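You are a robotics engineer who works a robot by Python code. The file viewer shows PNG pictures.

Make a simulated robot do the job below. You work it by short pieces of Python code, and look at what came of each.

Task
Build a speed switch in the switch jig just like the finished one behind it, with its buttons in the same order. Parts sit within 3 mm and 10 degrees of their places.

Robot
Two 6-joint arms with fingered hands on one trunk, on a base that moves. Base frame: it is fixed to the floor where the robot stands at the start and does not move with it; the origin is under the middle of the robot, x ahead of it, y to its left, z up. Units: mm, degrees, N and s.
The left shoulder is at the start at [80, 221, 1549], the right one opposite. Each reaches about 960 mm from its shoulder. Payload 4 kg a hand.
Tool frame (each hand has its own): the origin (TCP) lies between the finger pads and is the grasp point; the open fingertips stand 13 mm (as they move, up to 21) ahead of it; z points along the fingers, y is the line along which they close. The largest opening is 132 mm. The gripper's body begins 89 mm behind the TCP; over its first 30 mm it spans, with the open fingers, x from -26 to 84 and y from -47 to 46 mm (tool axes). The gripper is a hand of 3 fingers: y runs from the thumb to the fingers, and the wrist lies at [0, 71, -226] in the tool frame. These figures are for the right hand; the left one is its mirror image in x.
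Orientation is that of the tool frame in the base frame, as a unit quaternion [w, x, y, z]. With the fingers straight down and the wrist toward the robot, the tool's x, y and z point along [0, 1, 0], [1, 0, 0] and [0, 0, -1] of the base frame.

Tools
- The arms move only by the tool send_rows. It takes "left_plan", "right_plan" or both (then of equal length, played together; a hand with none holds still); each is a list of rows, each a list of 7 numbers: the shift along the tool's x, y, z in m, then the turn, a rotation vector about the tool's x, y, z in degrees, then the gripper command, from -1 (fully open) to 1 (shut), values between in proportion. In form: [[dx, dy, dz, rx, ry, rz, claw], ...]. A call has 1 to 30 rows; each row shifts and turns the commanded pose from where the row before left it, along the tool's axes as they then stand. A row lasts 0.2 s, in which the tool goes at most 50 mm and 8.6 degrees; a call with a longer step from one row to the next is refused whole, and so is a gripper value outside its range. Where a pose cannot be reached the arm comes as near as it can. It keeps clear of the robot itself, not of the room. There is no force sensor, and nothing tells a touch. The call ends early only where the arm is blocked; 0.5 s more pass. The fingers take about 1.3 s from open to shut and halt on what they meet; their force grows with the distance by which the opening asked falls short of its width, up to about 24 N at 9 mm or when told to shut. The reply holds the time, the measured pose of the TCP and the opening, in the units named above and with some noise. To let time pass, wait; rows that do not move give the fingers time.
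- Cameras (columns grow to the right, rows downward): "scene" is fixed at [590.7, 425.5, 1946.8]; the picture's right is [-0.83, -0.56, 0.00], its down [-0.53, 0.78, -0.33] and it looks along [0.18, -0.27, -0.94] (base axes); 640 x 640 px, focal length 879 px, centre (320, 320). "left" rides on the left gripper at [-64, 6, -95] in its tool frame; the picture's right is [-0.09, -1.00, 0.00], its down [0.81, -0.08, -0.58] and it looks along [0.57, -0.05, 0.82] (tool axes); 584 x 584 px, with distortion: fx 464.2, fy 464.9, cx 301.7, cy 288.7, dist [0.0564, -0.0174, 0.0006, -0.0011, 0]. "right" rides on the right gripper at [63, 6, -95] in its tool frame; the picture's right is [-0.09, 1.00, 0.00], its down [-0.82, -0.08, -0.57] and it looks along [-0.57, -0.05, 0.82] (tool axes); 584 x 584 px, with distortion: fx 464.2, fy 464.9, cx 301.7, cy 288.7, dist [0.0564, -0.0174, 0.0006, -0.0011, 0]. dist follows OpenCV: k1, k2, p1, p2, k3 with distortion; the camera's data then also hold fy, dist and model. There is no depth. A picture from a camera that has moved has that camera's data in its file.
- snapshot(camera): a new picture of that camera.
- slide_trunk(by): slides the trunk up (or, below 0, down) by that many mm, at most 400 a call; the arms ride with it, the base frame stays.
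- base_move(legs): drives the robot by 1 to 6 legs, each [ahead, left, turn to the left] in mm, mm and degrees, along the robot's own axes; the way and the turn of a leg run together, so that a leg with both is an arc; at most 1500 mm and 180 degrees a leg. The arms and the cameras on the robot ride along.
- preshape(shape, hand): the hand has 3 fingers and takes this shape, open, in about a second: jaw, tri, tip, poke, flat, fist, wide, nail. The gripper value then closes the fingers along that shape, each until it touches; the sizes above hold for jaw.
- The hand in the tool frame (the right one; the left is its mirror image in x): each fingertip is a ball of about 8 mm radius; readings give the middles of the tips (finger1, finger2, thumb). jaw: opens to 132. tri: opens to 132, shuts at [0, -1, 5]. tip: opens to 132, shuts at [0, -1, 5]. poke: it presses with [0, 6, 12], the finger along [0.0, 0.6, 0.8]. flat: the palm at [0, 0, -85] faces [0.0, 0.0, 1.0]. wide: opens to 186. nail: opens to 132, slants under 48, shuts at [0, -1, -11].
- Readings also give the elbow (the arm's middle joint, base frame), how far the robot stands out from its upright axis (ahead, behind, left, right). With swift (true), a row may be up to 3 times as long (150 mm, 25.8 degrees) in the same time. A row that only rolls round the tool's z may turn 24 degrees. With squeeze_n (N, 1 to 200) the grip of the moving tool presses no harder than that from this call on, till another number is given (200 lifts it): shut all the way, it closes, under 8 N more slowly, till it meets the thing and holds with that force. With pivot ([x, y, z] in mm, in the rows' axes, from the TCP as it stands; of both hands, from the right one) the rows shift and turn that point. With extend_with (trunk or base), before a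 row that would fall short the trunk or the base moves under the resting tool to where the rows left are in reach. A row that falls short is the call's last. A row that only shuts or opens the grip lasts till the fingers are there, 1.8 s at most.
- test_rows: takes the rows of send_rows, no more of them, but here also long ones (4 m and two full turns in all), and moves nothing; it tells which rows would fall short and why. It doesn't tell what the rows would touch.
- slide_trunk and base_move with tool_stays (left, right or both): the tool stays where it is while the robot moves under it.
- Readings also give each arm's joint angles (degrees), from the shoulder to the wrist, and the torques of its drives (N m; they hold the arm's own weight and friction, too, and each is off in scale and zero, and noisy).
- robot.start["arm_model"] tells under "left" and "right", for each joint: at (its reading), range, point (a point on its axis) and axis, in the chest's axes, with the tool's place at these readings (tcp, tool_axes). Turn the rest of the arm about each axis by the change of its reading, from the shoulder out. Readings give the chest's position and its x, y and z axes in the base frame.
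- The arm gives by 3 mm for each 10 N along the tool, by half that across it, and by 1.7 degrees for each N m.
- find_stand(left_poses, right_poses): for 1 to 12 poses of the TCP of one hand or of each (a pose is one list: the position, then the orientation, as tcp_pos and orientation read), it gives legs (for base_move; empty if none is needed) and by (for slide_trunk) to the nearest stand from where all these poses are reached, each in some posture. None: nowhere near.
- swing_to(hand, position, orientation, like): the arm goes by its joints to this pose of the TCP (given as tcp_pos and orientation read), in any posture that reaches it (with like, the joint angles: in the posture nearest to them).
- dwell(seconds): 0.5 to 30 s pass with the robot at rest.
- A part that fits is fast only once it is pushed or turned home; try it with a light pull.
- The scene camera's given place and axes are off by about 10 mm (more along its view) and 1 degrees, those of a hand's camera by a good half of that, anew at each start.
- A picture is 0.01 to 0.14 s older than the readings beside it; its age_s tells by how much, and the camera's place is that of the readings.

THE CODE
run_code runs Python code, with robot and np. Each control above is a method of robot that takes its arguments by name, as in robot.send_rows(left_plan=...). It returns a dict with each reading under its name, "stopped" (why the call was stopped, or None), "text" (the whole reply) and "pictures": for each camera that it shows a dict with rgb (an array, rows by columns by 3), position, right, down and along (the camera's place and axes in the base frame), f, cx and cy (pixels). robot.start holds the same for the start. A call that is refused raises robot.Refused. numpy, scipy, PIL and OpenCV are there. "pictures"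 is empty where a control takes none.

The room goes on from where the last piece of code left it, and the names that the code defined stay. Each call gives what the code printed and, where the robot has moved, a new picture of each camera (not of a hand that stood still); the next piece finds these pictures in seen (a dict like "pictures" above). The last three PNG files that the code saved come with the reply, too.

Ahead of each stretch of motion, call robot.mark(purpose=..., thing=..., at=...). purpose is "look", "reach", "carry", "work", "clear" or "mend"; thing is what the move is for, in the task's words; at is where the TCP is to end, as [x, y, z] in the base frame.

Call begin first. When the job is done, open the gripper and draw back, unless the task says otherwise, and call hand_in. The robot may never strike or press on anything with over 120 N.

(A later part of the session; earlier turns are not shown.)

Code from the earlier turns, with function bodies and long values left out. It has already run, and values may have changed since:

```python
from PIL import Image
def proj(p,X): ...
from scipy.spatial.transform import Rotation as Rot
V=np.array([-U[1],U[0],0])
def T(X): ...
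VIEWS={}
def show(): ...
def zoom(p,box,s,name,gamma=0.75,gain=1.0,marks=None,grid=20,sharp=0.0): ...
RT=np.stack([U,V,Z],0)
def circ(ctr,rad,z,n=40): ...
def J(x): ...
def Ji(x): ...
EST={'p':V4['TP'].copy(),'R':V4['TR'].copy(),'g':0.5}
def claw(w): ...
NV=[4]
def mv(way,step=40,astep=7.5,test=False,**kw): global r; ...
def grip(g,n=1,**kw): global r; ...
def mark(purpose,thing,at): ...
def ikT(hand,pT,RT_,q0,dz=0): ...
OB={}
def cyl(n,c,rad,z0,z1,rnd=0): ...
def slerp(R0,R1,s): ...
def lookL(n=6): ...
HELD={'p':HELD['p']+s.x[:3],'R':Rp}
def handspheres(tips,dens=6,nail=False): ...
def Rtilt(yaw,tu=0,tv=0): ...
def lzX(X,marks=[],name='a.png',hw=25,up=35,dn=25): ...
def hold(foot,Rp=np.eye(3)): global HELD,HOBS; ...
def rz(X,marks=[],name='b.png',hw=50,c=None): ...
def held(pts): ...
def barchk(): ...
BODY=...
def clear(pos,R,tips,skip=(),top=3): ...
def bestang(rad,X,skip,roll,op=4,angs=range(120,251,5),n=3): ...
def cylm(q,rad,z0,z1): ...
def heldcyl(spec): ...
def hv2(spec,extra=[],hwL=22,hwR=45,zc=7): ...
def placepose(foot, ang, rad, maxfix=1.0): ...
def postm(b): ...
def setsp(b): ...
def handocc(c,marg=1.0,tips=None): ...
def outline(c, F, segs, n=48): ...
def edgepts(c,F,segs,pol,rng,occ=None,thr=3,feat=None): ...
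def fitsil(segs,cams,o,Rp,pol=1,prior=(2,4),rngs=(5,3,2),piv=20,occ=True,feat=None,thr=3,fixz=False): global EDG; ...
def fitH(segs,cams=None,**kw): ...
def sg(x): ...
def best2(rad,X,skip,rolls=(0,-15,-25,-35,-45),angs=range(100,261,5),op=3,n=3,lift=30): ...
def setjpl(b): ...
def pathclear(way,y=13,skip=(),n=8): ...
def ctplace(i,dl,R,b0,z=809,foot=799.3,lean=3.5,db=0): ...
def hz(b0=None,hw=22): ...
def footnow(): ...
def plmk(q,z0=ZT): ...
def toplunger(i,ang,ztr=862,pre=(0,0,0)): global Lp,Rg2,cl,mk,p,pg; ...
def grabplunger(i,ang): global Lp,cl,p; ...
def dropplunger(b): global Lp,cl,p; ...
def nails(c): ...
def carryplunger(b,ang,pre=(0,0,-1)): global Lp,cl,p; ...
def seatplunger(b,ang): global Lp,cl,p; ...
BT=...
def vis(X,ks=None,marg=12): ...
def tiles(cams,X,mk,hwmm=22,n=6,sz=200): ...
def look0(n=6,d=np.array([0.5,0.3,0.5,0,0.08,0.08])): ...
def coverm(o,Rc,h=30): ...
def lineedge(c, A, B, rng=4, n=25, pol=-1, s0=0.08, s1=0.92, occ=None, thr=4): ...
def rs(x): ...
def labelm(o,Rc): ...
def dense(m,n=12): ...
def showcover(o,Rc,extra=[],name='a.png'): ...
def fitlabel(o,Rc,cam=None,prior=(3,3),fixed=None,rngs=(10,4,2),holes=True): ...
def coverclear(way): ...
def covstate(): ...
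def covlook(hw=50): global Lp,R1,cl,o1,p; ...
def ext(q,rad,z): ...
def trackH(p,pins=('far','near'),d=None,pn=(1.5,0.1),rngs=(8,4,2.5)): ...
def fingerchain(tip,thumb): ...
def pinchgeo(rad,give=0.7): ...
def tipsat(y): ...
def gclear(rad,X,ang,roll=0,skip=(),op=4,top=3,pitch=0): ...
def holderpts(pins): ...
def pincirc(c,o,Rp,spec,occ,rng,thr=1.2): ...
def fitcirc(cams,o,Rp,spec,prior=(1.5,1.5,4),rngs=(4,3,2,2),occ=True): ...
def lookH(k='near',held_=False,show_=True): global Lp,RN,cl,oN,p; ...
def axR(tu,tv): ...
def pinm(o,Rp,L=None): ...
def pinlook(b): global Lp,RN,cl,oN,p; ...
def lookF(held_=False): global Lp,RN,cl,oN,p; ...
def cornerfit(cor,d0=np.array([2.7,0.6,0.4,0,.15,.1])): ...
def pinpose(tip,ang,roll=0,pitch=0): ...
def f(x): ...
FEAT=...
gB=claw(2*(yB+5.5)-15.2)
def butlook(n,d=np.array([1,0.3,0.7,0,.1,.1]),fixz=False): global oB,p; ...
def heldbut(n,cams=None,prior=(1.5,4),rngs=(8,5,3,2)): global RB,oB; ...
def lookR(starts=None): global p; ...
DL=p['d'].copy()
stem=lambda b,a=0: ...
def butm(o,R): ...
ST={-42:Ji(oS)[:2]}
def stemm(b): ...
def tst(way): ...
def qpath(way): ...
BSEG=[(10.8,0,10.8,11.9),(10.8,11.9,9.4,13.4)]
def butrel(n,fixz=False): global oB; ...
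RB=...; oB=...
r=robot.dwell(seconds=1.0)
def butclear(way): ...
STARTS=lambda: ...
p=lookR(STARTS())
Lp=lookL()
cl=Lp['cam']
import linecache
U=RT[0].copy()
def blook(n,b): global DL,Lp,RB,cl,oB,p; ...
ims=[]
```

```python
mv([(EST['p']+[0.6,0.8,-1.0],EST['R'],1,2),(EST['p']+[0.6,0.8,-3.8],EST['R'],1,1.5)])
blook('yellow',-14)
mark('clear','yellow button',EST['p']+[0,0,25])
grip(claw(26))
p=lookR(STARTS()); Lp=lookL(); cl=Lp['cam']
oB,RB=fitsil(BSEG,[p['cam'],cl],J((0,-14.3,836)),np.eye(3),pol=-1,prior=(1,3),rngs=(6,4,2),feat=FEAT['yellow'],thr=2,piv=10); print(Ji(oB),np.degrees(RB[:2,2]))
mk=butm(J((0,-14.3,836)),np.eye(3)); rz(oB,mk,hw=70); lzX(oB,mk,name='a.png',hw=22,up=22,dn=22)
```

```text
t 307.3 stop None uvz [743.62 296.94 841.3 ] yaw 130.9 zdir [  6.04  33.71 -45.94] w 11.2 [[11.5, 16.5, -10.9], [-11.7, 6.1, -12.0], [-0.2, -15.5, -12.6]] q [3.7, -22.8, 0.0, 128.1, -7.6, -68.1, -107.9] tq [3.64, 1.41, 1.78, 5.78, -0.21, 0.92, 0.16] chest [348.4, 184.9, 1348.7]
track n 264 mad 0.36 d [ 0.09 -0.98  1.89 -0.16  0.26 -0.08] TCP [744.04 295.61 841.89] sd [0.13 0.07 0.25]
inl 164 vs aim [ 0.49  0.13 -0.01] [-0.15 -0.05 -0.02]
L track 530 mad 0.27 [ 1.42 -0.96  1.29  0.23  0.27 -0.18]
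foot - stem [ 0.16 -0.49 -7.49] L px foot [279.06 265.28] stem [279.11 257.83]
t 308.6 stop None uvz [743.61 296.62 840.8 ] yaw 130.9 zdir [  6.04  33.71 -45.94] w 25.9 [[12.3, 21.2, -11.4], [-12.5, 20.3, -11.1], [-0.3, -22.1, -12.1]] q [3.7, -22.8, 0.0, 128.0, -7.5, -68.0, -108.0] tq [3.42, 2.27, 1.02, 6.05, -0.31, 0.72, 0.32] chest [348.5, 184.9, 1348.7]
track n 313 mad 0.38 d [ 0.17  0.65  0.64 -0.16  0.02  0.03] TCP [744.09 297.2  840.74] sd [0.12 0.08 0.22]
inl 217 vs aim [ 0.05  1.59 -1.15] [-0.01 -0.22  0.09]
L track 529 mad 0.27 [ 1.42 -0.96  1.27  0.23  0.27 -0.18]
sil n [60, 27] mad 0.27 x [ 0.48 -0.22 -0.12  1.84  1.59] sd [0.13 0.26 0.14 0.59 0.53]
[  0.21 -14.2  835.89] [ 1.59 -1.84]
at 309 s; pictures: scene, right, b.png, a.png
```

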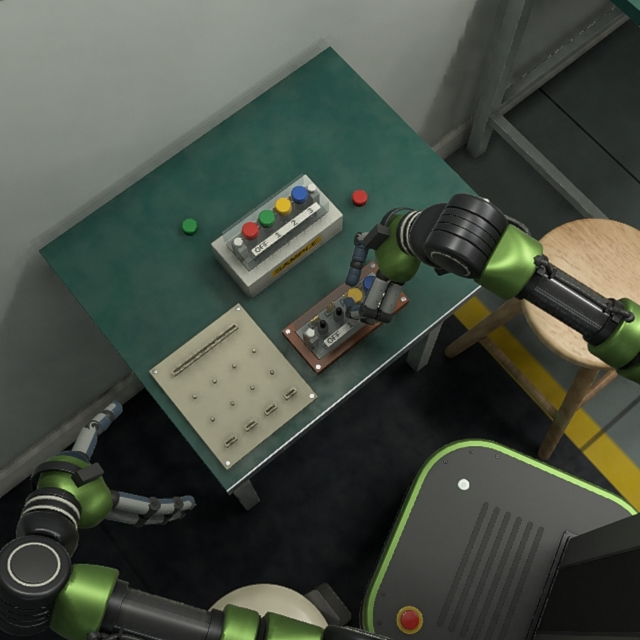

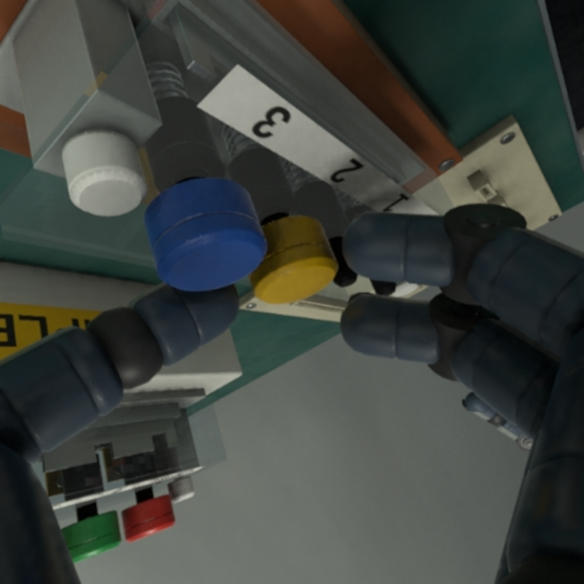

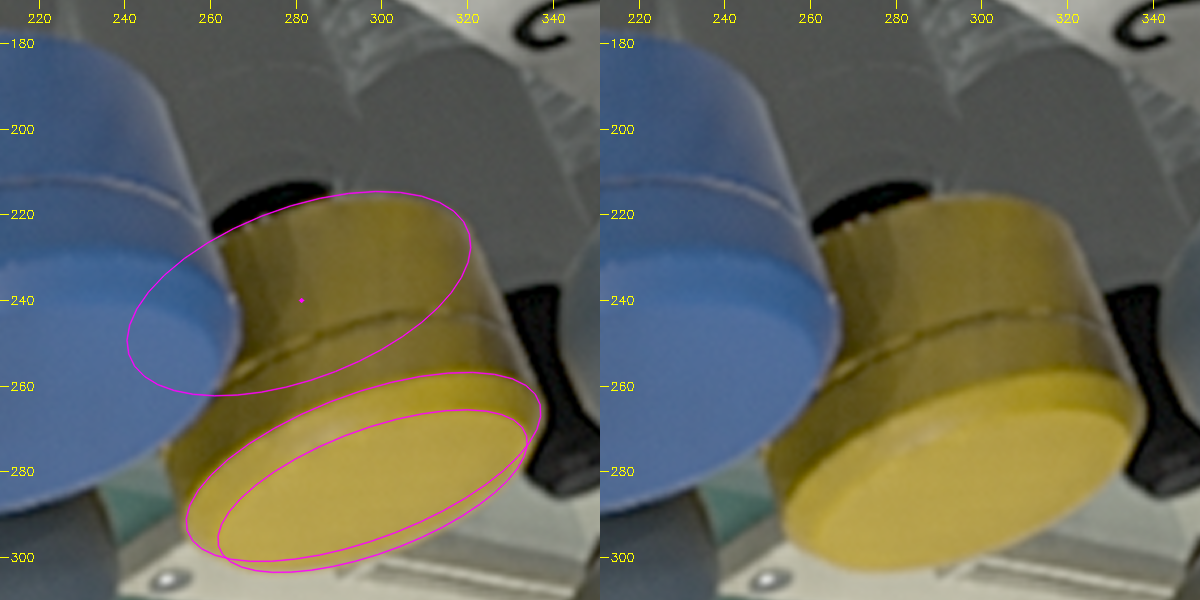

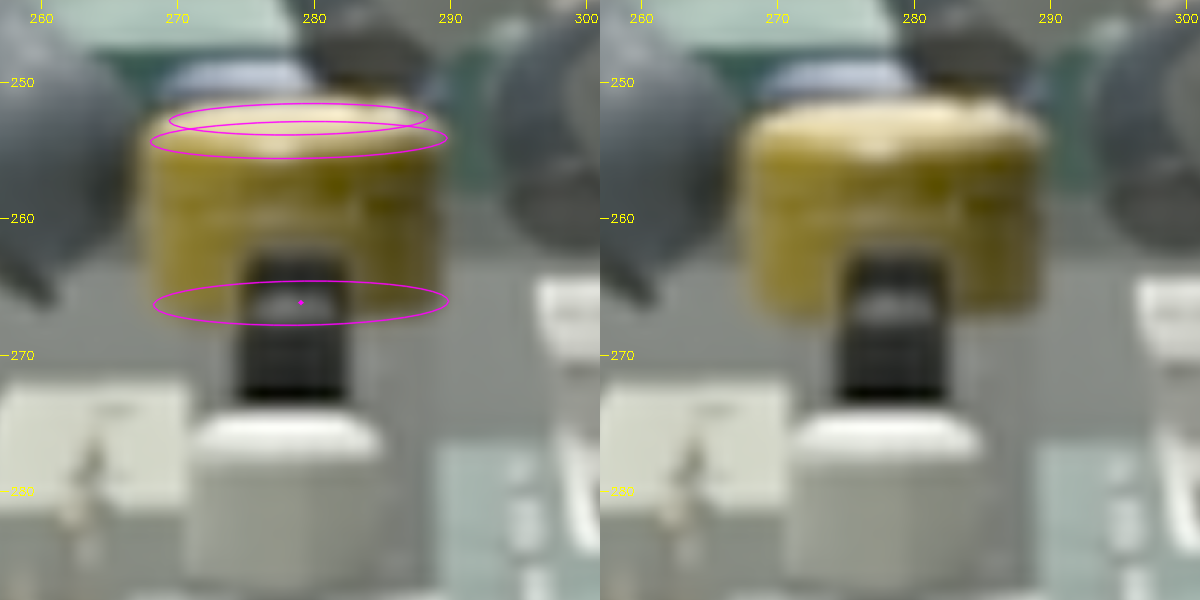

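```python
cyl('jb-14',J((0.2,-14.2,0))[:2],11,836,849.5); q0=r['right_joint angles']
for roll in (-15,-25,-30,-35):
    row=[]
    for ang in (195,205,215,225):
        c_,pos,R=gclear(11,BT['green']-[0,0,2.7],ang,roll,('bgreen','table'),op=5); q,e=ikT('right',pos,R,q0); q2,e2=ikT('right',pos+[0,0,130],R,q)
        row.append((ang,c_[0],round(e),int(q[3]),int(q[6]),round(e2)))
    print('pick',roll,row)
for yaw in (90,100,110,120,135,150,180,210,230):
    R=Rtilt(yaw); pos=BT['green']-[0,0,3.5]-R@[0,1.75,-11.5]; q,e=ikT('right',pos,R,q0)
    print('tri',yaw,clear(pos,R,tipsat(22),('bgreen','table'),top=2),round(e),q.round())
import types
print([ (k,getattr(OB[k],'__closure__') and [c.cell_contents for c in OB[k].__closure__]) for k in ('plinth','sample')])
```

```text
pick -15 [(195, (-5.7, 'plinth'), 0, 66, -142, 0), (205, (-3.0, 'plinth'), 0, 65, -155, 0), (215, (-4.7, 'plinth'), 0, 63, -169, 0), (225, (-2.6, 'plinth'), 36, 64, -171, 23)]
pick -25 [(195, (-4.1, 'plinth'), 0, 66, -146, 0), (205, (-1.8, 'plinth'), 0, 63, -160, 0), (215, (-0.3, 'plinth'), 6, 60, -171, 0), (225, (2.9, 'plinth'), 48, 62, -171, 21)]
pick -30 [(195, (-3.2, 'plinth'), 0, 66, -148, 0), (205, (0.1, 'plinth'), 0, 61, -162, 0), (215, (2.3, 'plinth'), 13, 59, -171, 0), (225, (6.0, 'plinth'), 54, 61, -171, 20)]
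pick -35 [(195, (-2.4, 'plinth'), 0, 65, -151, 0), (205, (2.1, 'plinth'), 0, 59, -165, 0), (215, (4.9, 'plinth'), 20, 57, -171, 0), (225, (9.1, 'plinth'), 59, 60, -171, 20)]
tri 90 [(-14.0, 'sample'), (20.3, 'plinth')] 8 [ -7.  56.   0.  12. -33. -91. -51.]
tri 100 [(-9.4, 'sample'), (21.2, 'plinth')] 0 [ -7.  56.   0.  12. -36. -87. -58.]
tri 110 [(-10.3, 'sample'), (20.3, 'plinth')] 0 [ -8.  46.   0.  31. -39. -89. -71.]
tri 120 [(-14.8, 'sample'), (20.0, 'plinth')] 0 [ -8.  42.   0.  39. -40. -86. -81.]
tri 135 [(-7.0, 'sample'), (20.5, 'plinth')] 0 [ -8.  37.   0.  48. -40. -79. -96.]
tri 150 [(5.8, 'sample'), (11.4, 'plinth')] 0 [  -7.   33.    0.   55.  -37.  -72. -110.]
tri 180 [(-6.0, 'plinth'), (4.8, 'sample')] 0 [  -5.   27.    0.   64.  -23.  -58. -143.]
tri 210 [(-4.1, 'plinth'), (6.6, 'sample')] 36 [  -4.   26.    0.   66.   -7.  -52. -172.]
tri 230 [(5.9, 'plinth'), (16.3, 'sample')] 124 [ -10.   26.    0.   62.  -14.  -46. -172.]
[('plinth', [(925, 388, 838), (845, 222, 770)]), ('sample', [(915, 378, 893), (855, 232, 830)])]
at 309 s; pictures: none, as the robot has not moved
```

```python
import inspect
s=robot.snapshot(camera='scene')
from PIL import Image
Image.fromarray(s['pictures']['scene']['rgb']).resize((1280,1280),Image.LANCZOS).save('s.png')
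```

```text
at 309 s; pictures: s.png
```

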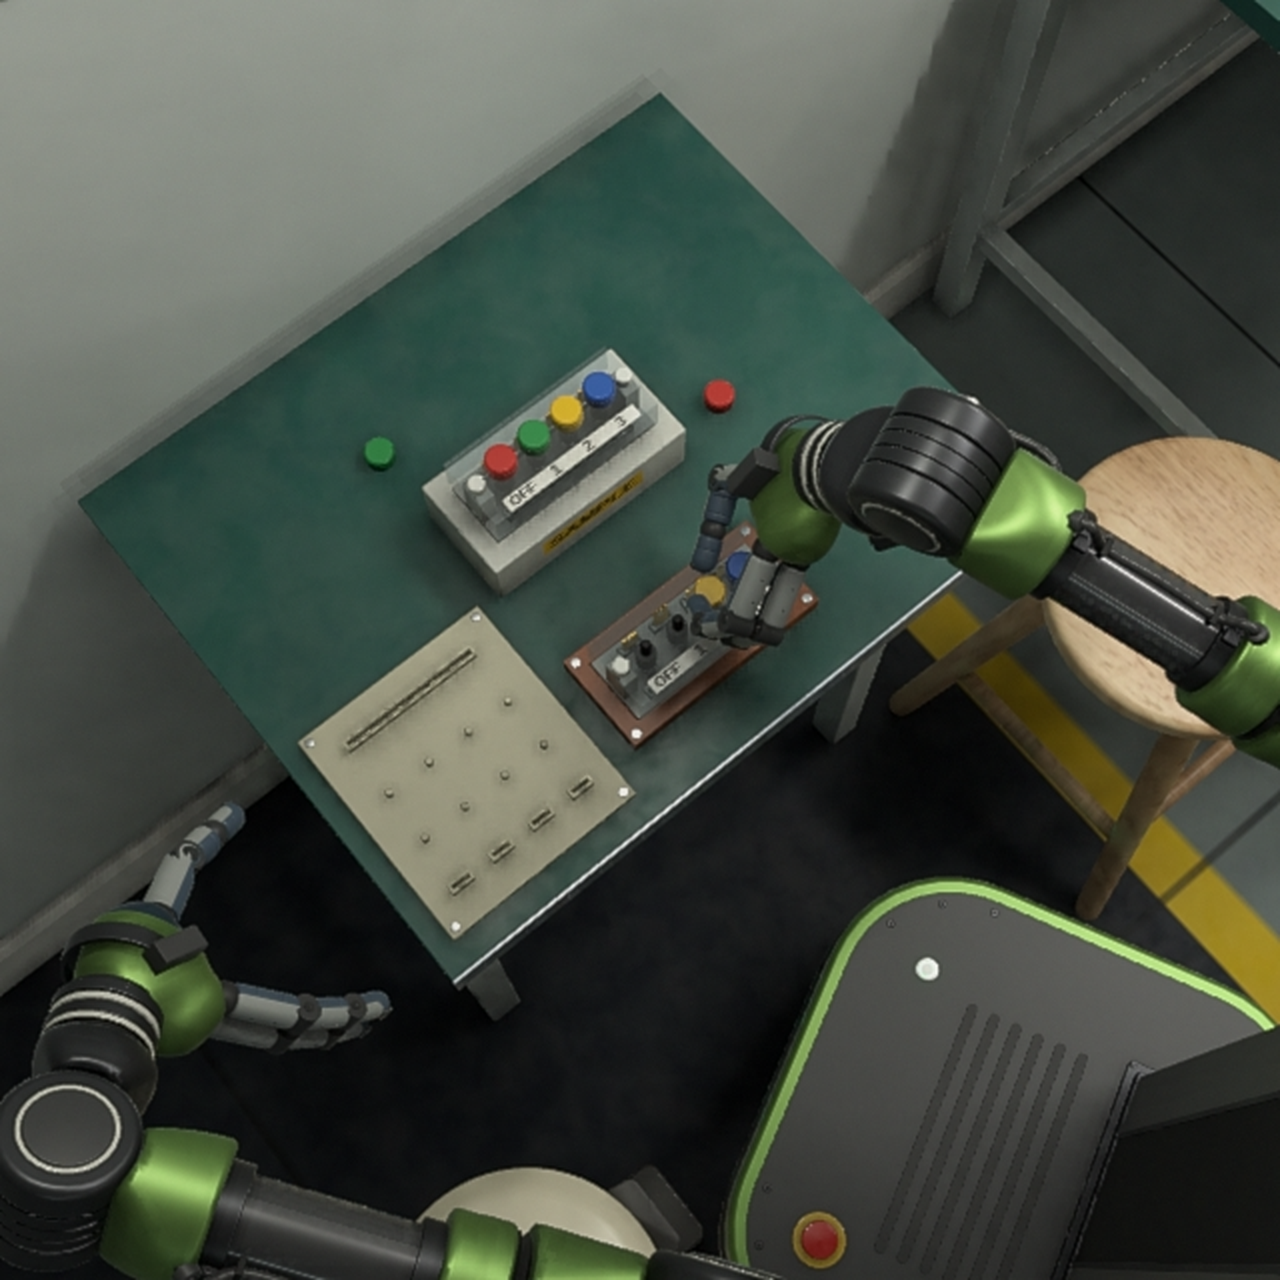

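```python
C3=np.array([0,1.75,-11.5]); y3=15.6
def g3(X,yaw,tu=0,tv=0,op=4.5,skip=('bgreen','table')):
    R=Rtilt(yaw,tu,tv); pos=np.asarray(X)-R@C3; d={}
    for y in (y3,y3+op):
        for v,nm in clear(pos,R,tipsat(y),skip,top=6): d[nm]=min(d.get(nm,99),v)
    return sorted((v,nm) for nm,v in d.items())[:3],pos,R
Xg=np.r_[BT['green'][:2],791.0]
for yaw in (140,145,150,155,160):
    for tu,tv in ((0,0),(3,0),(3,2),(5,0),(5,3)):
        c_,pos,R=g3(Xg,yaw,tu,tv); q,e=ikT('right',pos,R,r['right_joint angles'])
        S_,Rr=handspheres(tipsat(y3),nail=True); Xs=S_@R.T+pos
        print(yaw,tu,tv,c_,'tips z',(tipsat(y3)@R.T+pos)[:,2],'low',round((Xs[:,2]-Rr).min(),1),np.round(q),np.round(e,1))
print(BODY.shape)
```

```text
140 0 0 [(-3.2, 'sample'), (20.1, 'plinth'), (58.3, 'wall')] tips z [790.9 790.9 791.2] low 781.6 [  -7.   35.    0.   51.  -39.  -77. -100.] 0.0
140 3 0 [(1.1, 'sample'), (21.8, 'plinth'), (56.5, 'wall')] tips z [791.86 791.05 790.47] low 780.8 [  -7.   38.    0.   47.  -37.  -77. -102.] 0.0
140 3 2 [(1.1, 'sample'), (22.9, 'plinth'), (56.5, 'wall')] tips z [791.87 790.42 790.88] low 781.1 [  -7.   39.    0.   45.  -39.  -78. -101.] 0.0
140 5 0 [(4.0, 'sample'), (22.7, 'plinth'), (55.3, 'wall')] tips z [792.5  791.15 789.99] low 780.4 [  -6.   39.    0.   45.  -36.  -77. -102.] 0.0
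140 5 3 [(4.0, 'sample'), (23.9, 'plinth'), (55.3, 'wall')] tips z [792.51 790.21 790.6 ] low 780.7 [  -7.   41.    0.   41.  -39.  -78. -101.] 0.0
145 0 0 [(1.1, 'sample'), (15.9, 'plinth'), (54.9, 'wall')] tips z [790.9 790.9 791.2] low 781.6 [  -7.   34.    0.   53.  -39.  -74. -105.] 0.0
145 3 0 [(5.4, 'sample'), (17.3, 'plinth'), (53.0, 'wall')] tips z [791.85 791.13 790.42] low 780.8 [  -7.   36.    0.   50.  -37.  -75. -106.] 0.0
145 3 2 [(5.4, 'sample'), (18.4, 'plinth'), (53.0, 'wall')] tips z [791.92 790.51 790.79] low 781.0 [  -7.   37.    0.   48.  -38.  -75. -106.] 0.0
145 5 0 [(8.3, 'sample'), (18.1, 'plinth'), (51.9, 'wall')] tips z [792.49 791.29 789.9 ] low 780.3 [  -6.   38.    0.   47.  -35.  -75. -107.] 0.0
145 5 3 [(8.3, 'sample'), (19.6, 'plinth'), (51.9, 'wall')] tips z [792.59 790.36 790.45] low 780.6 [  -7.   39.    0.   44.  -38.  -76. -106.] 0.0
150 0 0 [(5.8, 'sample'), (11.4, 'plinth'), (51.8, 'wall')] tips z [790.9 790.9 791.2] low 781.6 [  -7.   33.    0.   55.  -37.  -72. -110.] 0.0
150 3 0 [(10.1, 'sample'), (12.5, 'plinth'), (50.0, 'wall')] tips z [791.84 791.21 790.38] low 780.8 [  -6.   35.    0.   52.  -35.  -73. -111.] 0.0
150 3 2 [(10.1, 'sample'), (13.6, 'plinth'), (50.0, 'wall')] tips z [791.96 790.61 790.69] low 780.9 [  -7.   36.    0.   50.  -37.  -73. -111.] 0.0
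150 5 0 [(13.1, 'sample'), (13.2, 'plinth'), (48.8, 'wall')] tips z [792.47 791.42 789.83] low 780.3 [  -6.   36.    0.   50.  -34.  -73. -112.] 0.0
150 5 3 [(13.1, 'sample'), (14.9, 'plinth'), (48.8, 'wall')] tips z [792.65 790.52 790.31] low 780.5 [  -7.   38.    0.   47.  -37.  -74. -111.] 0.0
155 0 0 [(6.8, 'plinth'), (11.1, 'sample'), (49.2, 'wall')] tips z [790.9 790.9 791.2] low 781.6 [  -7.   32.    0.   57.  -36.  -69. -115.] 0.0
155 3 0 [(7.6, 'plinth'), (15.4, 'sample'), (47.4, 'wall')] tips z [791.82 791.29 790.34] low 780.8 [  -6.   34.    0.   54.  -34.  -70. -116.] 0.0
155 3 2 [(8.7, 'plinth'), (15.4, 'sample'), (47.4, 'wall')] tips z [792.   790.71 790.61] low 780.9 [  -7.   35.    0.   52.  -35.  -71. -116.] 0.0
155 5 0 [(8.2, 'plinth'), (18.3, 'sample'), (46.2, 'wall')] tips z [792.44 791.55 789.77] low 780.3 [  -6.   35.    0.   52.  -32.  -71. -117.] 0.0
155 5 3 [(9.9, 'plinth'), (18.3, 'sample'), (46.2, 'wall')] tips z [792.7  790.68 790.17] low 780.4 [  -7.   37.    0.   49.  -35.  -71. -117.] 0.0
160 0 0 [(1.8, 'plinth'), (16.1, 'sample'), (47.0, 'wall')] tips z [790.9 790.9 791.2] low 781.6 [  -6.   31.    0.   59.  -34.  -67. -120.] 0.0
160 3 0 [(2.7, 'plinth'), (16.7, 'sample'), (45.2, 'wall')] tips z [791.8  791.37 790.31] low 780.8 [  -6.   33.    0.   56.  -32.  -68. -122.] 0.0
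160 3 2 [(3.7, 'plinth'), (17.8, 'sample'), (45.2, 'wall')] tips z [792.02 790.81 790.52] low 780.8 [  -6.   33.    0.   54.  -34.  -68. -121.] 0.0
160 5 0 [(3.4, 'plinth'), (17.5, 'sample'), (44.1, 'wall')] tips z [792.39 791.68 789.71] low 780.2 [  -5.   34.    0.   54.  -30.  -68. -123.] 0.0
160 5 3 [(5.0, 'plinth'), (19.0, 'sample'), (44.1, 'wall')] tips z [792.73 790.84 790.04] low 780.3 [  -6.   35.    0.   51.  -33.  -69. -122.] 0.0
(9, 3)
at 309 s; pictures: none, as the robot has not moved
```

```python
c_,posG,RG=g3(Xg,150,3,2); print(c_,posG)
g3o=claw(2*(y3+5)-15.2); print('open',2*(y3+5)-15.2,g3o, 'gB width',(1-gB)*66, 'pinch y',pinchgeo(11)[0])
print(r['right_fingertips'],r['right_grip_width'])
p0,R0=EST['p'].copy(),EST['R'].copy(); g0=EST['g']
way=[(p0+[0,0,22],R0,g0,12),(np.array([790,315,915.]),slerp(R0,RG,0.3),g0),(np.array([915,365,922.]),slerp(R0,RG,0.85),g3o),(posG+[-8,-2,105],RG,g3o),(posG+[0,0,55],RG,g3o,30),(posG+[0,0,20],RG,g3o,20)]
print(pathclear(way,y=21,n=12)); print(tst(way)); print(qpath(way))
# placing
for yaw in (150,155,160,165,170):
    Rz=Rot.from_euler('z',yaw-150,degrees=True).as_matrix(); R=Rz@RG; pos=J((-0.2,13.7,836.5+10))-R@C3
    print(yaw,[clear(pos,R,tipsat(y),(),top=3) for y in (y3,y3+4)],np.round(ikT('right',pos,R,r['right_joint angles'])[0]))
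```

```text
[(10.1, 'sample'), (13.6, 'plinth'), (50.0, 'wall')] [989.9  389.75 779.47]
open 26.000000000000004 0.606060606060606 gB width 29.576870882137385 pinch y 16.888435441068694
[[12.3, 21.2, -11.4], [-12.5, 20.3, -11.1], [-0.3, -22.1, -12.1]] 25.9
[(2.7, 'jb-14'), (9.8, 'jb-14'), (23.1, 'sample'), (15.8, 'sample'), (23.7, 'plinth'), (8.9, 'bgreen')]
(15, 'every row is in reach')
[(3, -21, 130), (-2, -4, 129), (-7, 22, 96), (-7, 34, 70), (-7, 34, 61), (-7, 35, 54)]
150 [[(1.1, 'jpls42'), (5.0, 'jb-14'), (5.4, 'cover')], [(1.6, 'jpls42'), (5.3, 'cover'), (5.9, 'jb-14')]] [ -20.   -3.    0.  115.  -39. -101. -116.]
155 [[(2.3, 'jpls42'), (5.4, 'cover'), (6.6, 'jb-14')], [(3.4, 'jpls42'), (5.3, 'cover'), (7.8, 'jb-14')]] [ -20.   -4.    0.  115.  -37.  -98. -120.]
160 [[(3.7, 'jpls42'), (5.4, 'cover'), (6.5, 'jpls14')], [(5.2, 'jpls42'), (5.3, 'cover'), (9.5, 'jb-14')]] [ -19.   -5.    0.  116.  -36.  -95. -124.]
165 [[(5.2, 'jpls42'), (5.4, 'cover'), (6.5, 'jpls14')], [(5.3, 'cover'), (7.1, 'jpls42'), (9.8, 'jpls14')]] [ -19.   -6.    0.  117.  -34.  -92. -128.]
170 [[(5.4, 'cover'), (5.6, 'jb-14'), (6.5, 'jpls14')], [(5.3, 'cover'), (8.8, 'jb-14'), (8.9, 'jpls42')]] [ -19.   -7.    0.  118.  -32.  -89. -132.]
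at 309 s; pictures: scene
```

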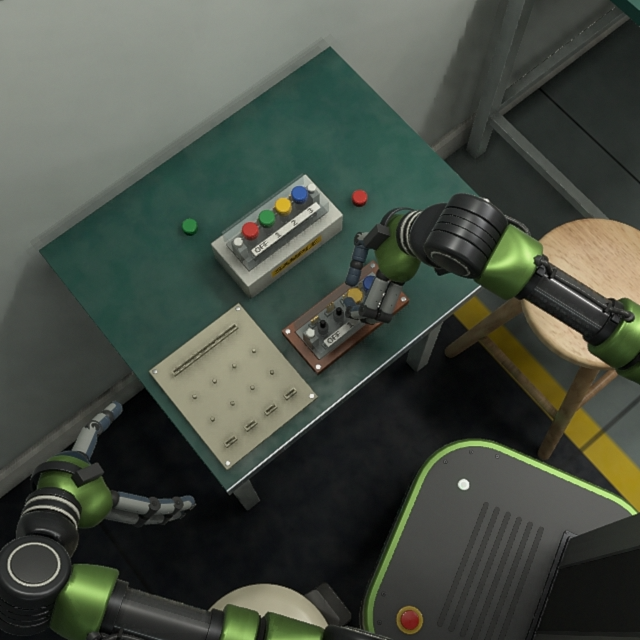

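```python
g3o=gB
way=[(np.array([790,315,915.]),slerp(R0,RG,0.3),g0),(np.array([915,365,922.]),slerp(R0,RG,0.85),g3o),(posG+[-8,-2,105],RG,g3o),(posG+[0,0,55],RG,g3o,30),(posG+[0,0,21],RG,g3o,18)]
mv([(p0+[0,0,24],R0,g0,12)])
print(pathclear(way,y=23,n=12))
mark('reach','green button',posG)
mv(way)
p=look0(d=np.array([0.7,0.3,1.2,0,.1,0]))
rz(np.r_[BT['green'][:2],788],butm(np.r_[BT['green'][:2],781.],np.eye(3)),hw=80)
```

```text
t 309.5 stop None uvz [742.87 296.3  864.5 ] yaw 131.1 zdir [  5.85  33.73 -45.95] w 26.0 [[12.3, 21.2, -11.4], [-11.6, 21.2, -11.5], [-0.3, -22.1, -12.1]] q [3.8, -22.3, 0.0, 131.7, -7.4, -72.2, -108.6] tq [3.05, 2.26, 0.91, 5.77, -0.3, 0.74, 0.38] chest [348.4, 184.9, 1348.7]
[(12.2, 'jb-14'), (22.4, 'sample'), (14.9, 'sample'), (23.4, 'plinth'), (10.7, 'sample')]
t 312.6 stop None uvz [990.97 388.71 802.9 ] yaw 133.4 zdir [ -2.67  -1.8  -57.21] w 29.6 [[11.7, 22.5, -10.4], [-11.9, 23.5, -11.6], [-0.7, -24.0, -11.9]] q [-6.9, 33.7, 0.0, 58.2, -36.2, -77.3, -114.1] tq [2.71, 19.9, 1.84, 5.63, -0.82, 0.46, 0.23] chest [349.5, 185.0, 1348.7]
V169 (readings) vs aim [ 0.78 -1.48  3.85] [ 0.09 -0.1  -0.19]
at 313 s; pictures: scene, right, b.png
```

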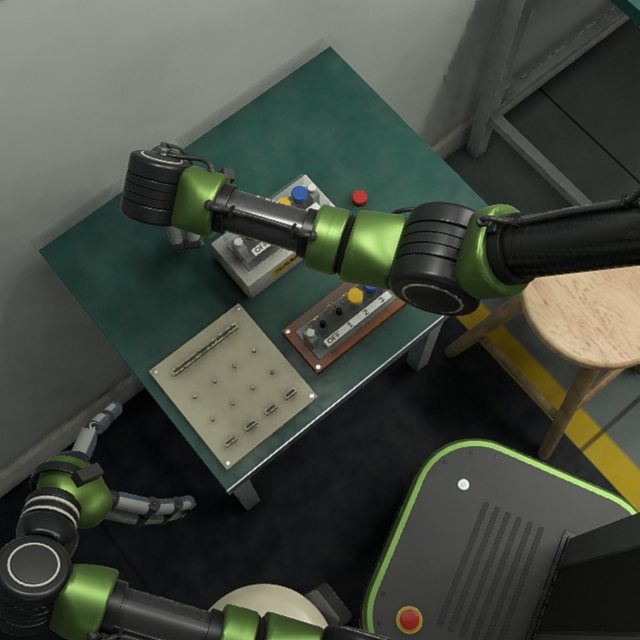

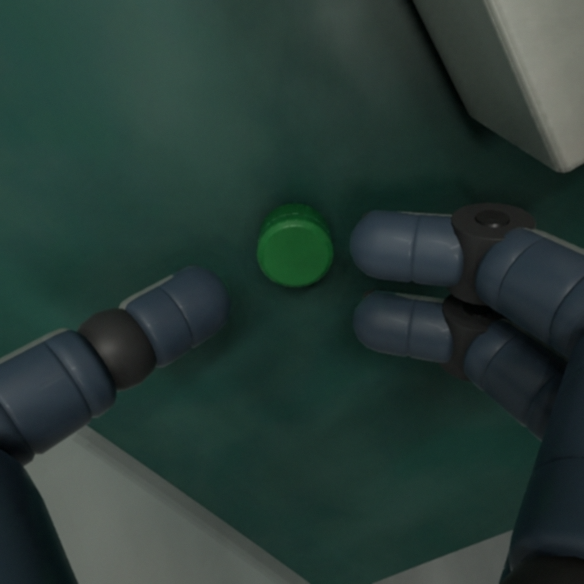

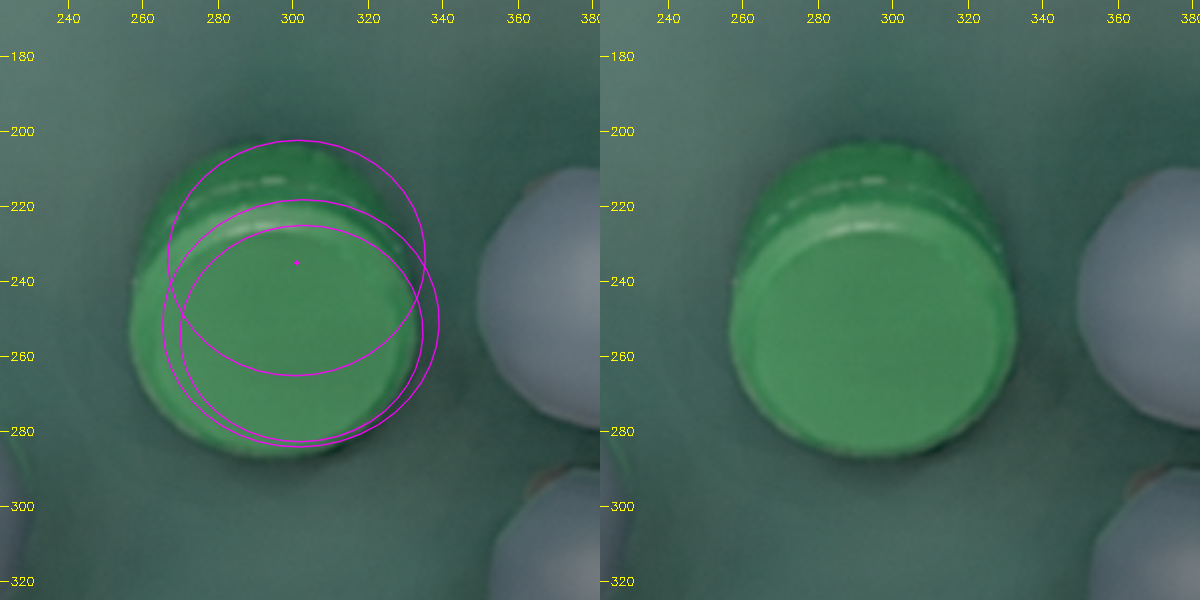

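```python
def butrel3(n):
    global oB
    oB,_=fitsil(BSEG,[p['cam']],np.r_[BT[n][:2],781.0],np.eye(3),pol=-1,prior=(4,0.01),rngs=(12,7,3,2),feat=FEAT[n],thr=2)
    BT[n][:2]=oB[:2]; d=oB-(EST['p']+EST['R']@C3); print('foot',oB,'foot - grip centre',d); return d
d=butrel3('green')
rz(oB+[0,0,7],butm(oB,np.eye(3)),hw=60)
print(T(r['right_tcp_pos']),EST['p'])
```

```text
sil n [28] mad 0.03 x [ 1.56 -1.51  1.3  -0.    0.  ] sd [0.21 0.32 1.02 0.01 0.01]
foot [990.55 389.51 782.3 ] foot - grip centre [  0.8   -0.02 -33.55]
[990.97 388.71 802.9 ] [990.67 388.27 804.32]
at 313 s; pictures: b.png
```

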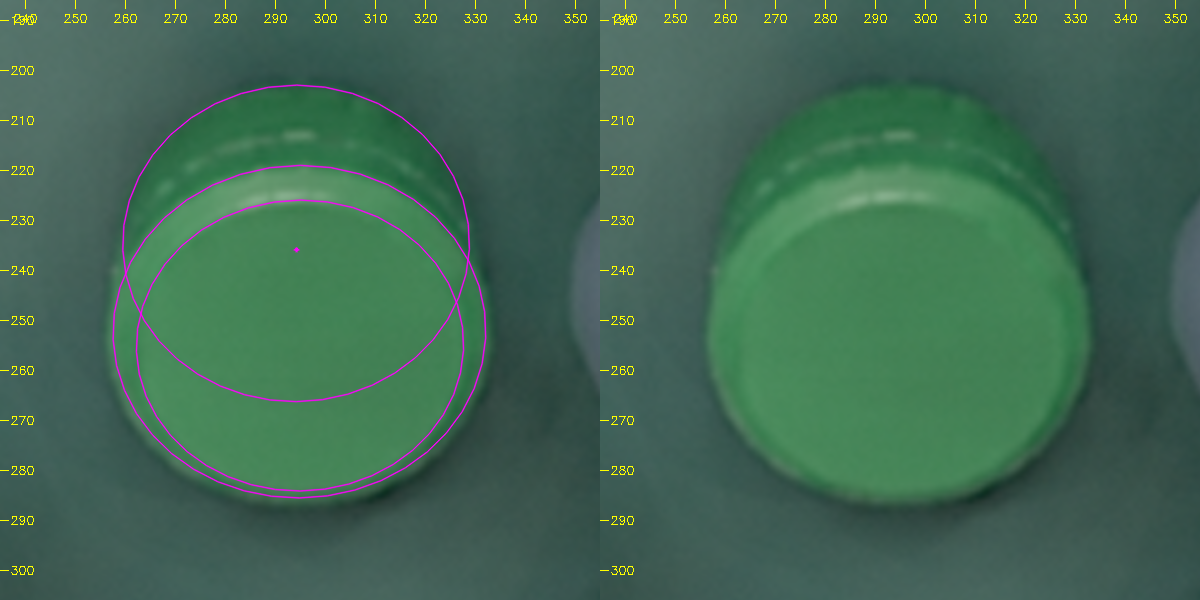

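```python
mv([(EST['p']+[0.9,0.2,-20],EST['R'],g3o,10)])
p=look0(d=np.array([0.7,0.3,1.2,0,.1,0])); d=butrel3('green')
rz(oB+[0,0,7],butm(oB,np.eye(3)),hw=130)
```

```text
t 313.7 stop None uvz [990.64 388.4  781.9 ] yaw 133.3 zdir [ -2.6   -1.89 -57.21] w 29.6 [[11.7, 22.5, -10.4], [-11.9, 23.5, -11.6], [-0.7, -24.0, -11.9]] q [-6.9, 34.3, 0.0, 53.8, -36.7, -74.2, -111.8] tq [3.62, 20.29, 1.42, 6.26, -0.79, 0.37, 0.22] chest [349.4, 185.1, 1348.7]
V170 (readings) vs aim [-1.3  -0.55 -0.99] [-0.02 -0.05 -0.08]
sil n [43] mad 0.03 x [-0.41 -0.18  0.    0.    0.  ] sd [0.18 0.26 0.71 0.01 0.01]
foot [990.13 389.33 781.  ] foot - grip centre [  0.8    0.15 -13.86]
at 314 s; pictures: scene, right, b.png
```

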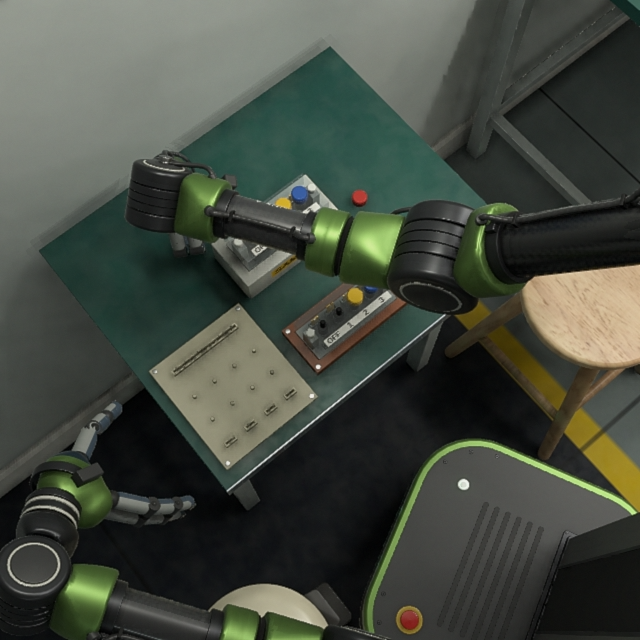

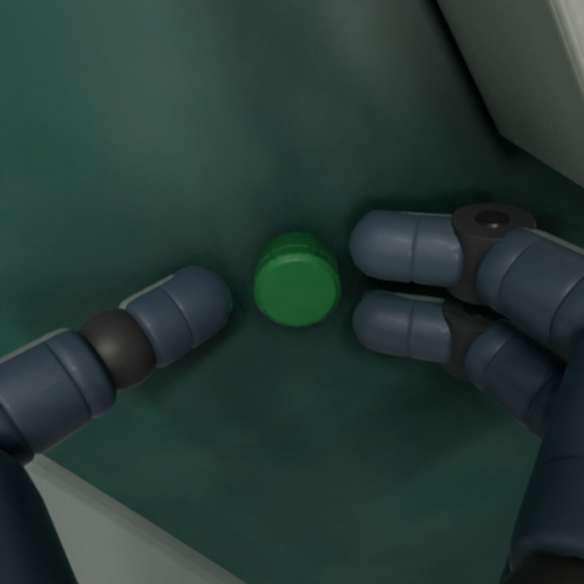

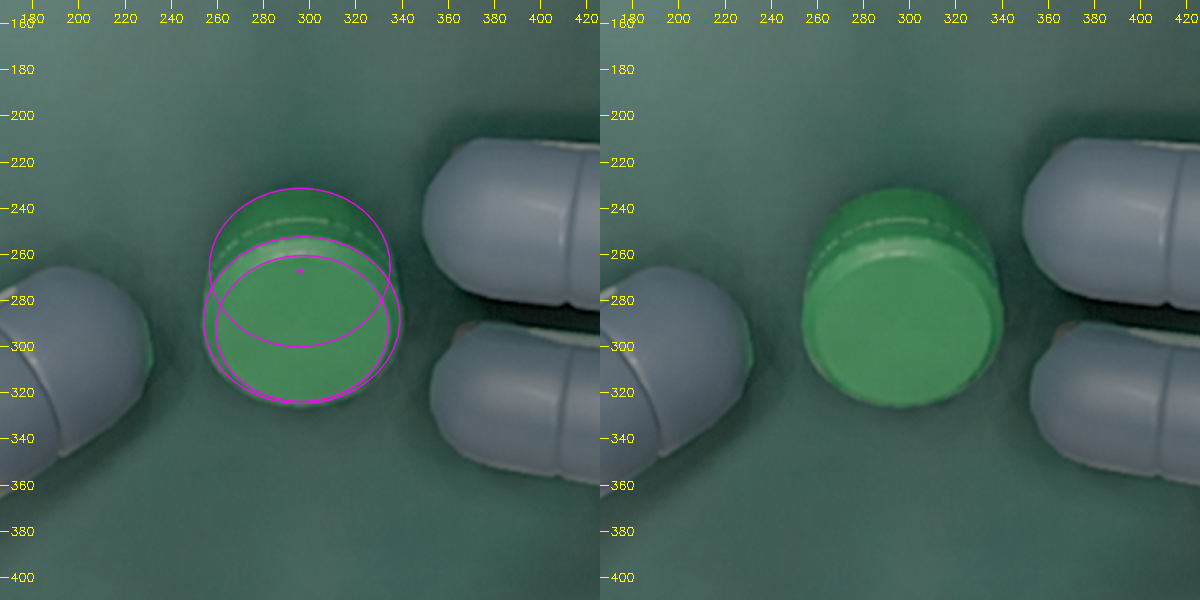

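```python
mv([(EST['p']+[0.9,0.15,-4.0],EST['R'],g3o,10)])
p=look0(d=np.array([0.7,0.3,1.2,0,.1,0])); d=butrel3('green')
rz(oB+[0,0,7],butm(oB,np.eye(3)),hw=130)
```

```text
t 314.3 stop None uvz [992.45 388.62 779.1 ] yaw 133.3 zdir [ -2.6   -1.89 -57.21] w 29.6 [[11.7, 22.5, -10.4], [-11.9, 23.5, -11.6], [-0.7, -24.0, -11.9]] q [-6.9, 34.5, 0.0, 52.8, -36.9, -73.5, -111.3] tq [3.04, 19.9, 2.36, 4.71, -0.57, 0.39, 0.32] chest [349.2, 185.0, 1348.8]
V171 (readings) vs aim [-0.9   0.55  1.05] [ 0.12 -0.09  0.03]
sil n [46] mad 0.05 x [-0.24  0.94 -0.58 -0.    0.  ] sd [0.17 0.25 0.65 0.01 0.01]
foot [989.89 390.27 780.42] foot - grip centre [  0.57   0.41 -11.49]
at 314 s; pictures: scene, right, b.png
```

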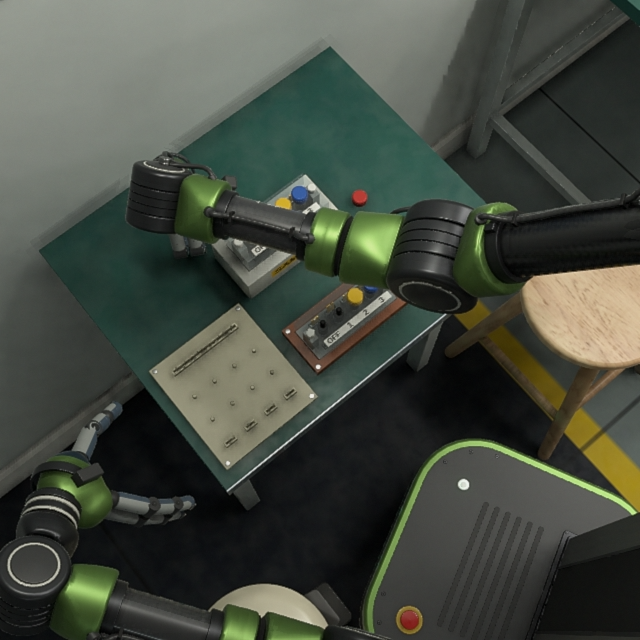

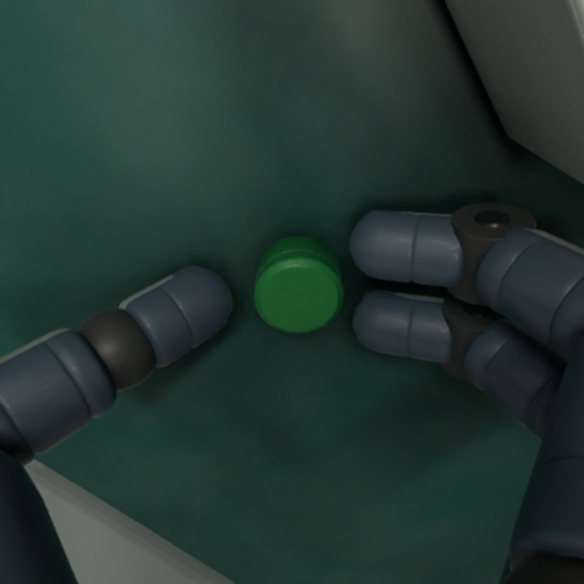

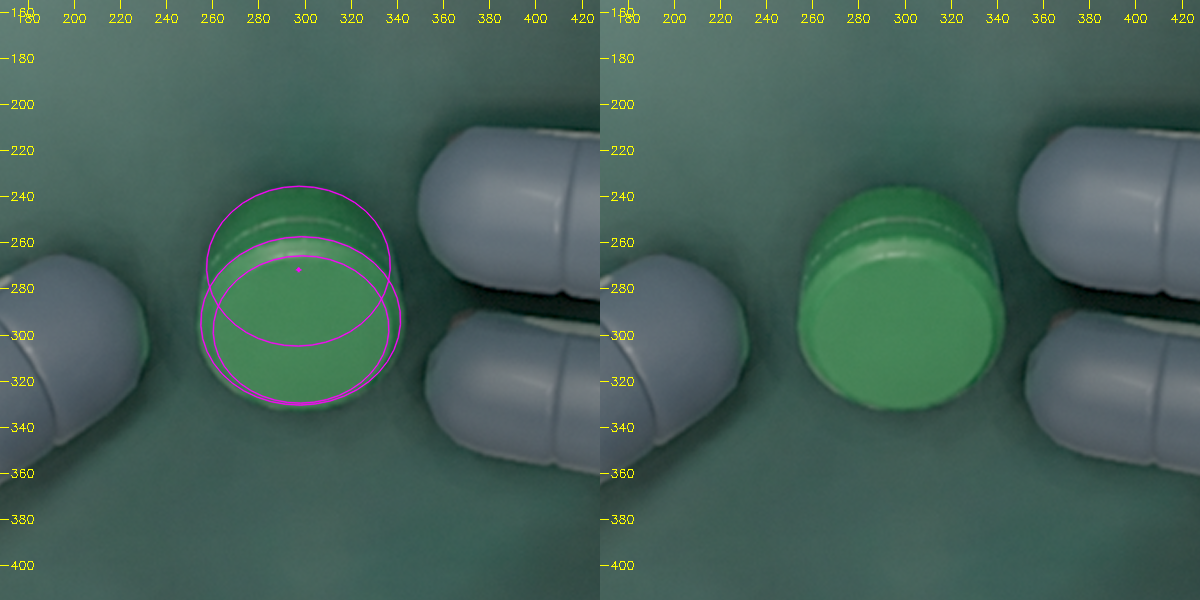

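```python
grip(1,squeeze_n=6)
p=look0(d=np.array([0.7,0.3,1.2,0,.1,0]))
oB,RB=fitsil(BSEG,[p['cam']],oB,np.eye(3),pol=-1,prior=(2,4),rngs=(8,5,3,2),feat=FEAT['green'],thr=2,piv=10)
hold(oB,RB); print(oB,np.degrees(RB[:2,2]),HELD['p'])
rz(oB+[0,0,7],butm(oB,RB),hw=80)
```

```text
t 315.5 stop None uvz [991.82 389.37 778.  ] yaw 133.3 zdir [ -2.6   -1.89 -57.21] w 14.6 [[12.2, 14.2, -11.1], [-11.7, 14.7, -11.1], [0.2, -15.3, -12.9]] q [-6.9, 34.6, 0.0, 52.7, -36.9, -73.5, -111.2] tq [3.38, 18.26, 1.4, 4.31, -0.52, 0.18, 0.12] chest [349.3, 185.0, 1348.7]
V172 (readings) vs aim [ 1.91  1.07 -0.69] [-0.   -0.02 -0.01]
sil n [23] mad 0.02 x [ 1.98  0.46  1.13 -1.41 -1.89] sd [0.64 0.9  2.05 3.48 3.56]
[992.21 390.49 781.56] [-1.89  1.41] [-0.61  0.44 -1.89]
at 316 s; pictures: scene, right, b.png
```

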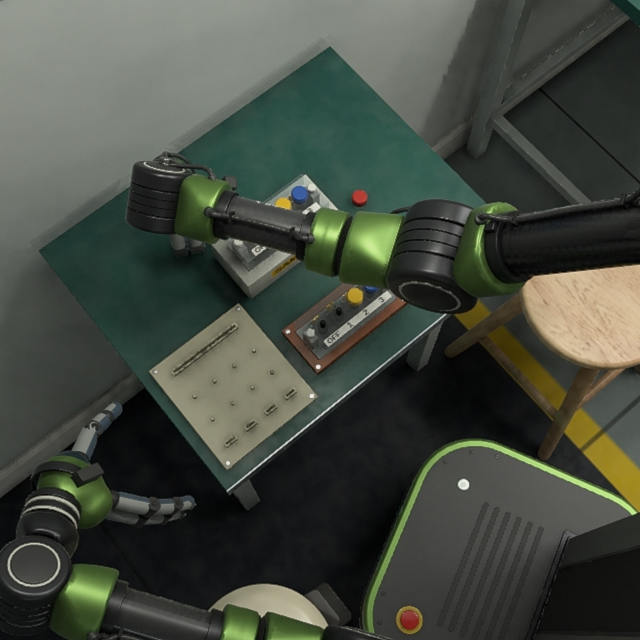

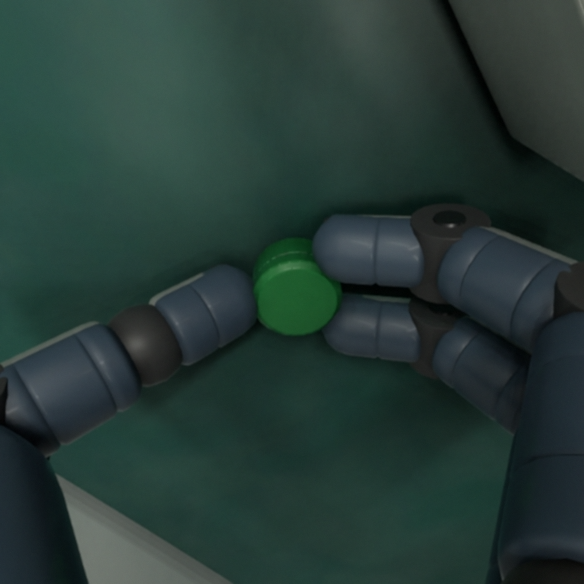

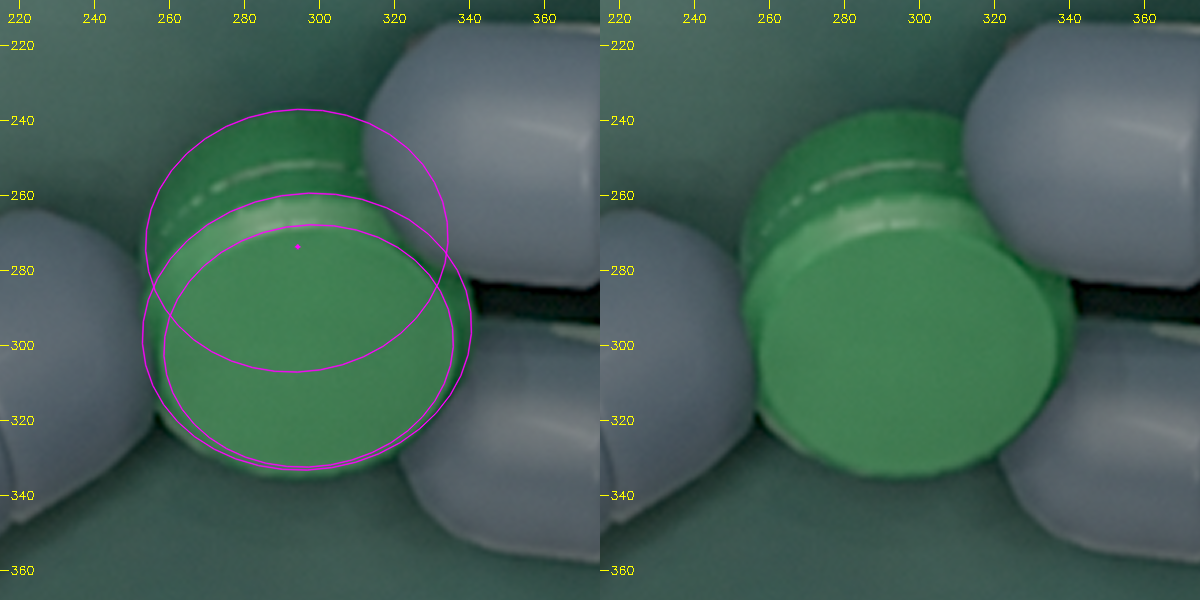

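```python
del OB['bgreen']
hold(oB,np.eye(3))
mark('carry','green button',J((-0.2,13.7,834)))
mv([(EST['p']+[0,0,16],EST['R'],1,8),(EST['p']+[0,0,46],EST['R'],1,15)])
p=look0(d=np.array([0.7,0.3,1.2,0,.1,0])); heldbut('green')
rz(oB+[0,0,7],butm(oB,RB),hw=80)
```

```text
t 316.8 stop None uvz [993.15 390.5  824.1 ] yaw 133.3 zdir [ -2.6   -1.89 -57.21] w 14.6 [[12.2, 14.2, -11.1], [-11.7, 14.7, -11.1], [0.2, -15.3, -12.9]] q [-6.8, 34.0, 0.0, 61.4, -35.7, -79.9, -116.2] tq [3.88, 20.1, 0.84, 5.39, -0.8, 0.28, 0.17] chest [349.3, 185.1, 1348.7]
V173 (readings) vs aim [ 0.73 -0.1  -1.17] [0.04 0.01 0.05]
sil n [23] mad 0.01 x [-0.01  0.07  0.1  -0.33 -0.5 ] sd [0.46 0.62 1.32 3.21 3.08]
foot [253.54  84.35 826.48] tilt [-0.49  0.29] tool [-0.66  0.38 -1.99]
at 317 s; pictures: scene, right, b.png
```

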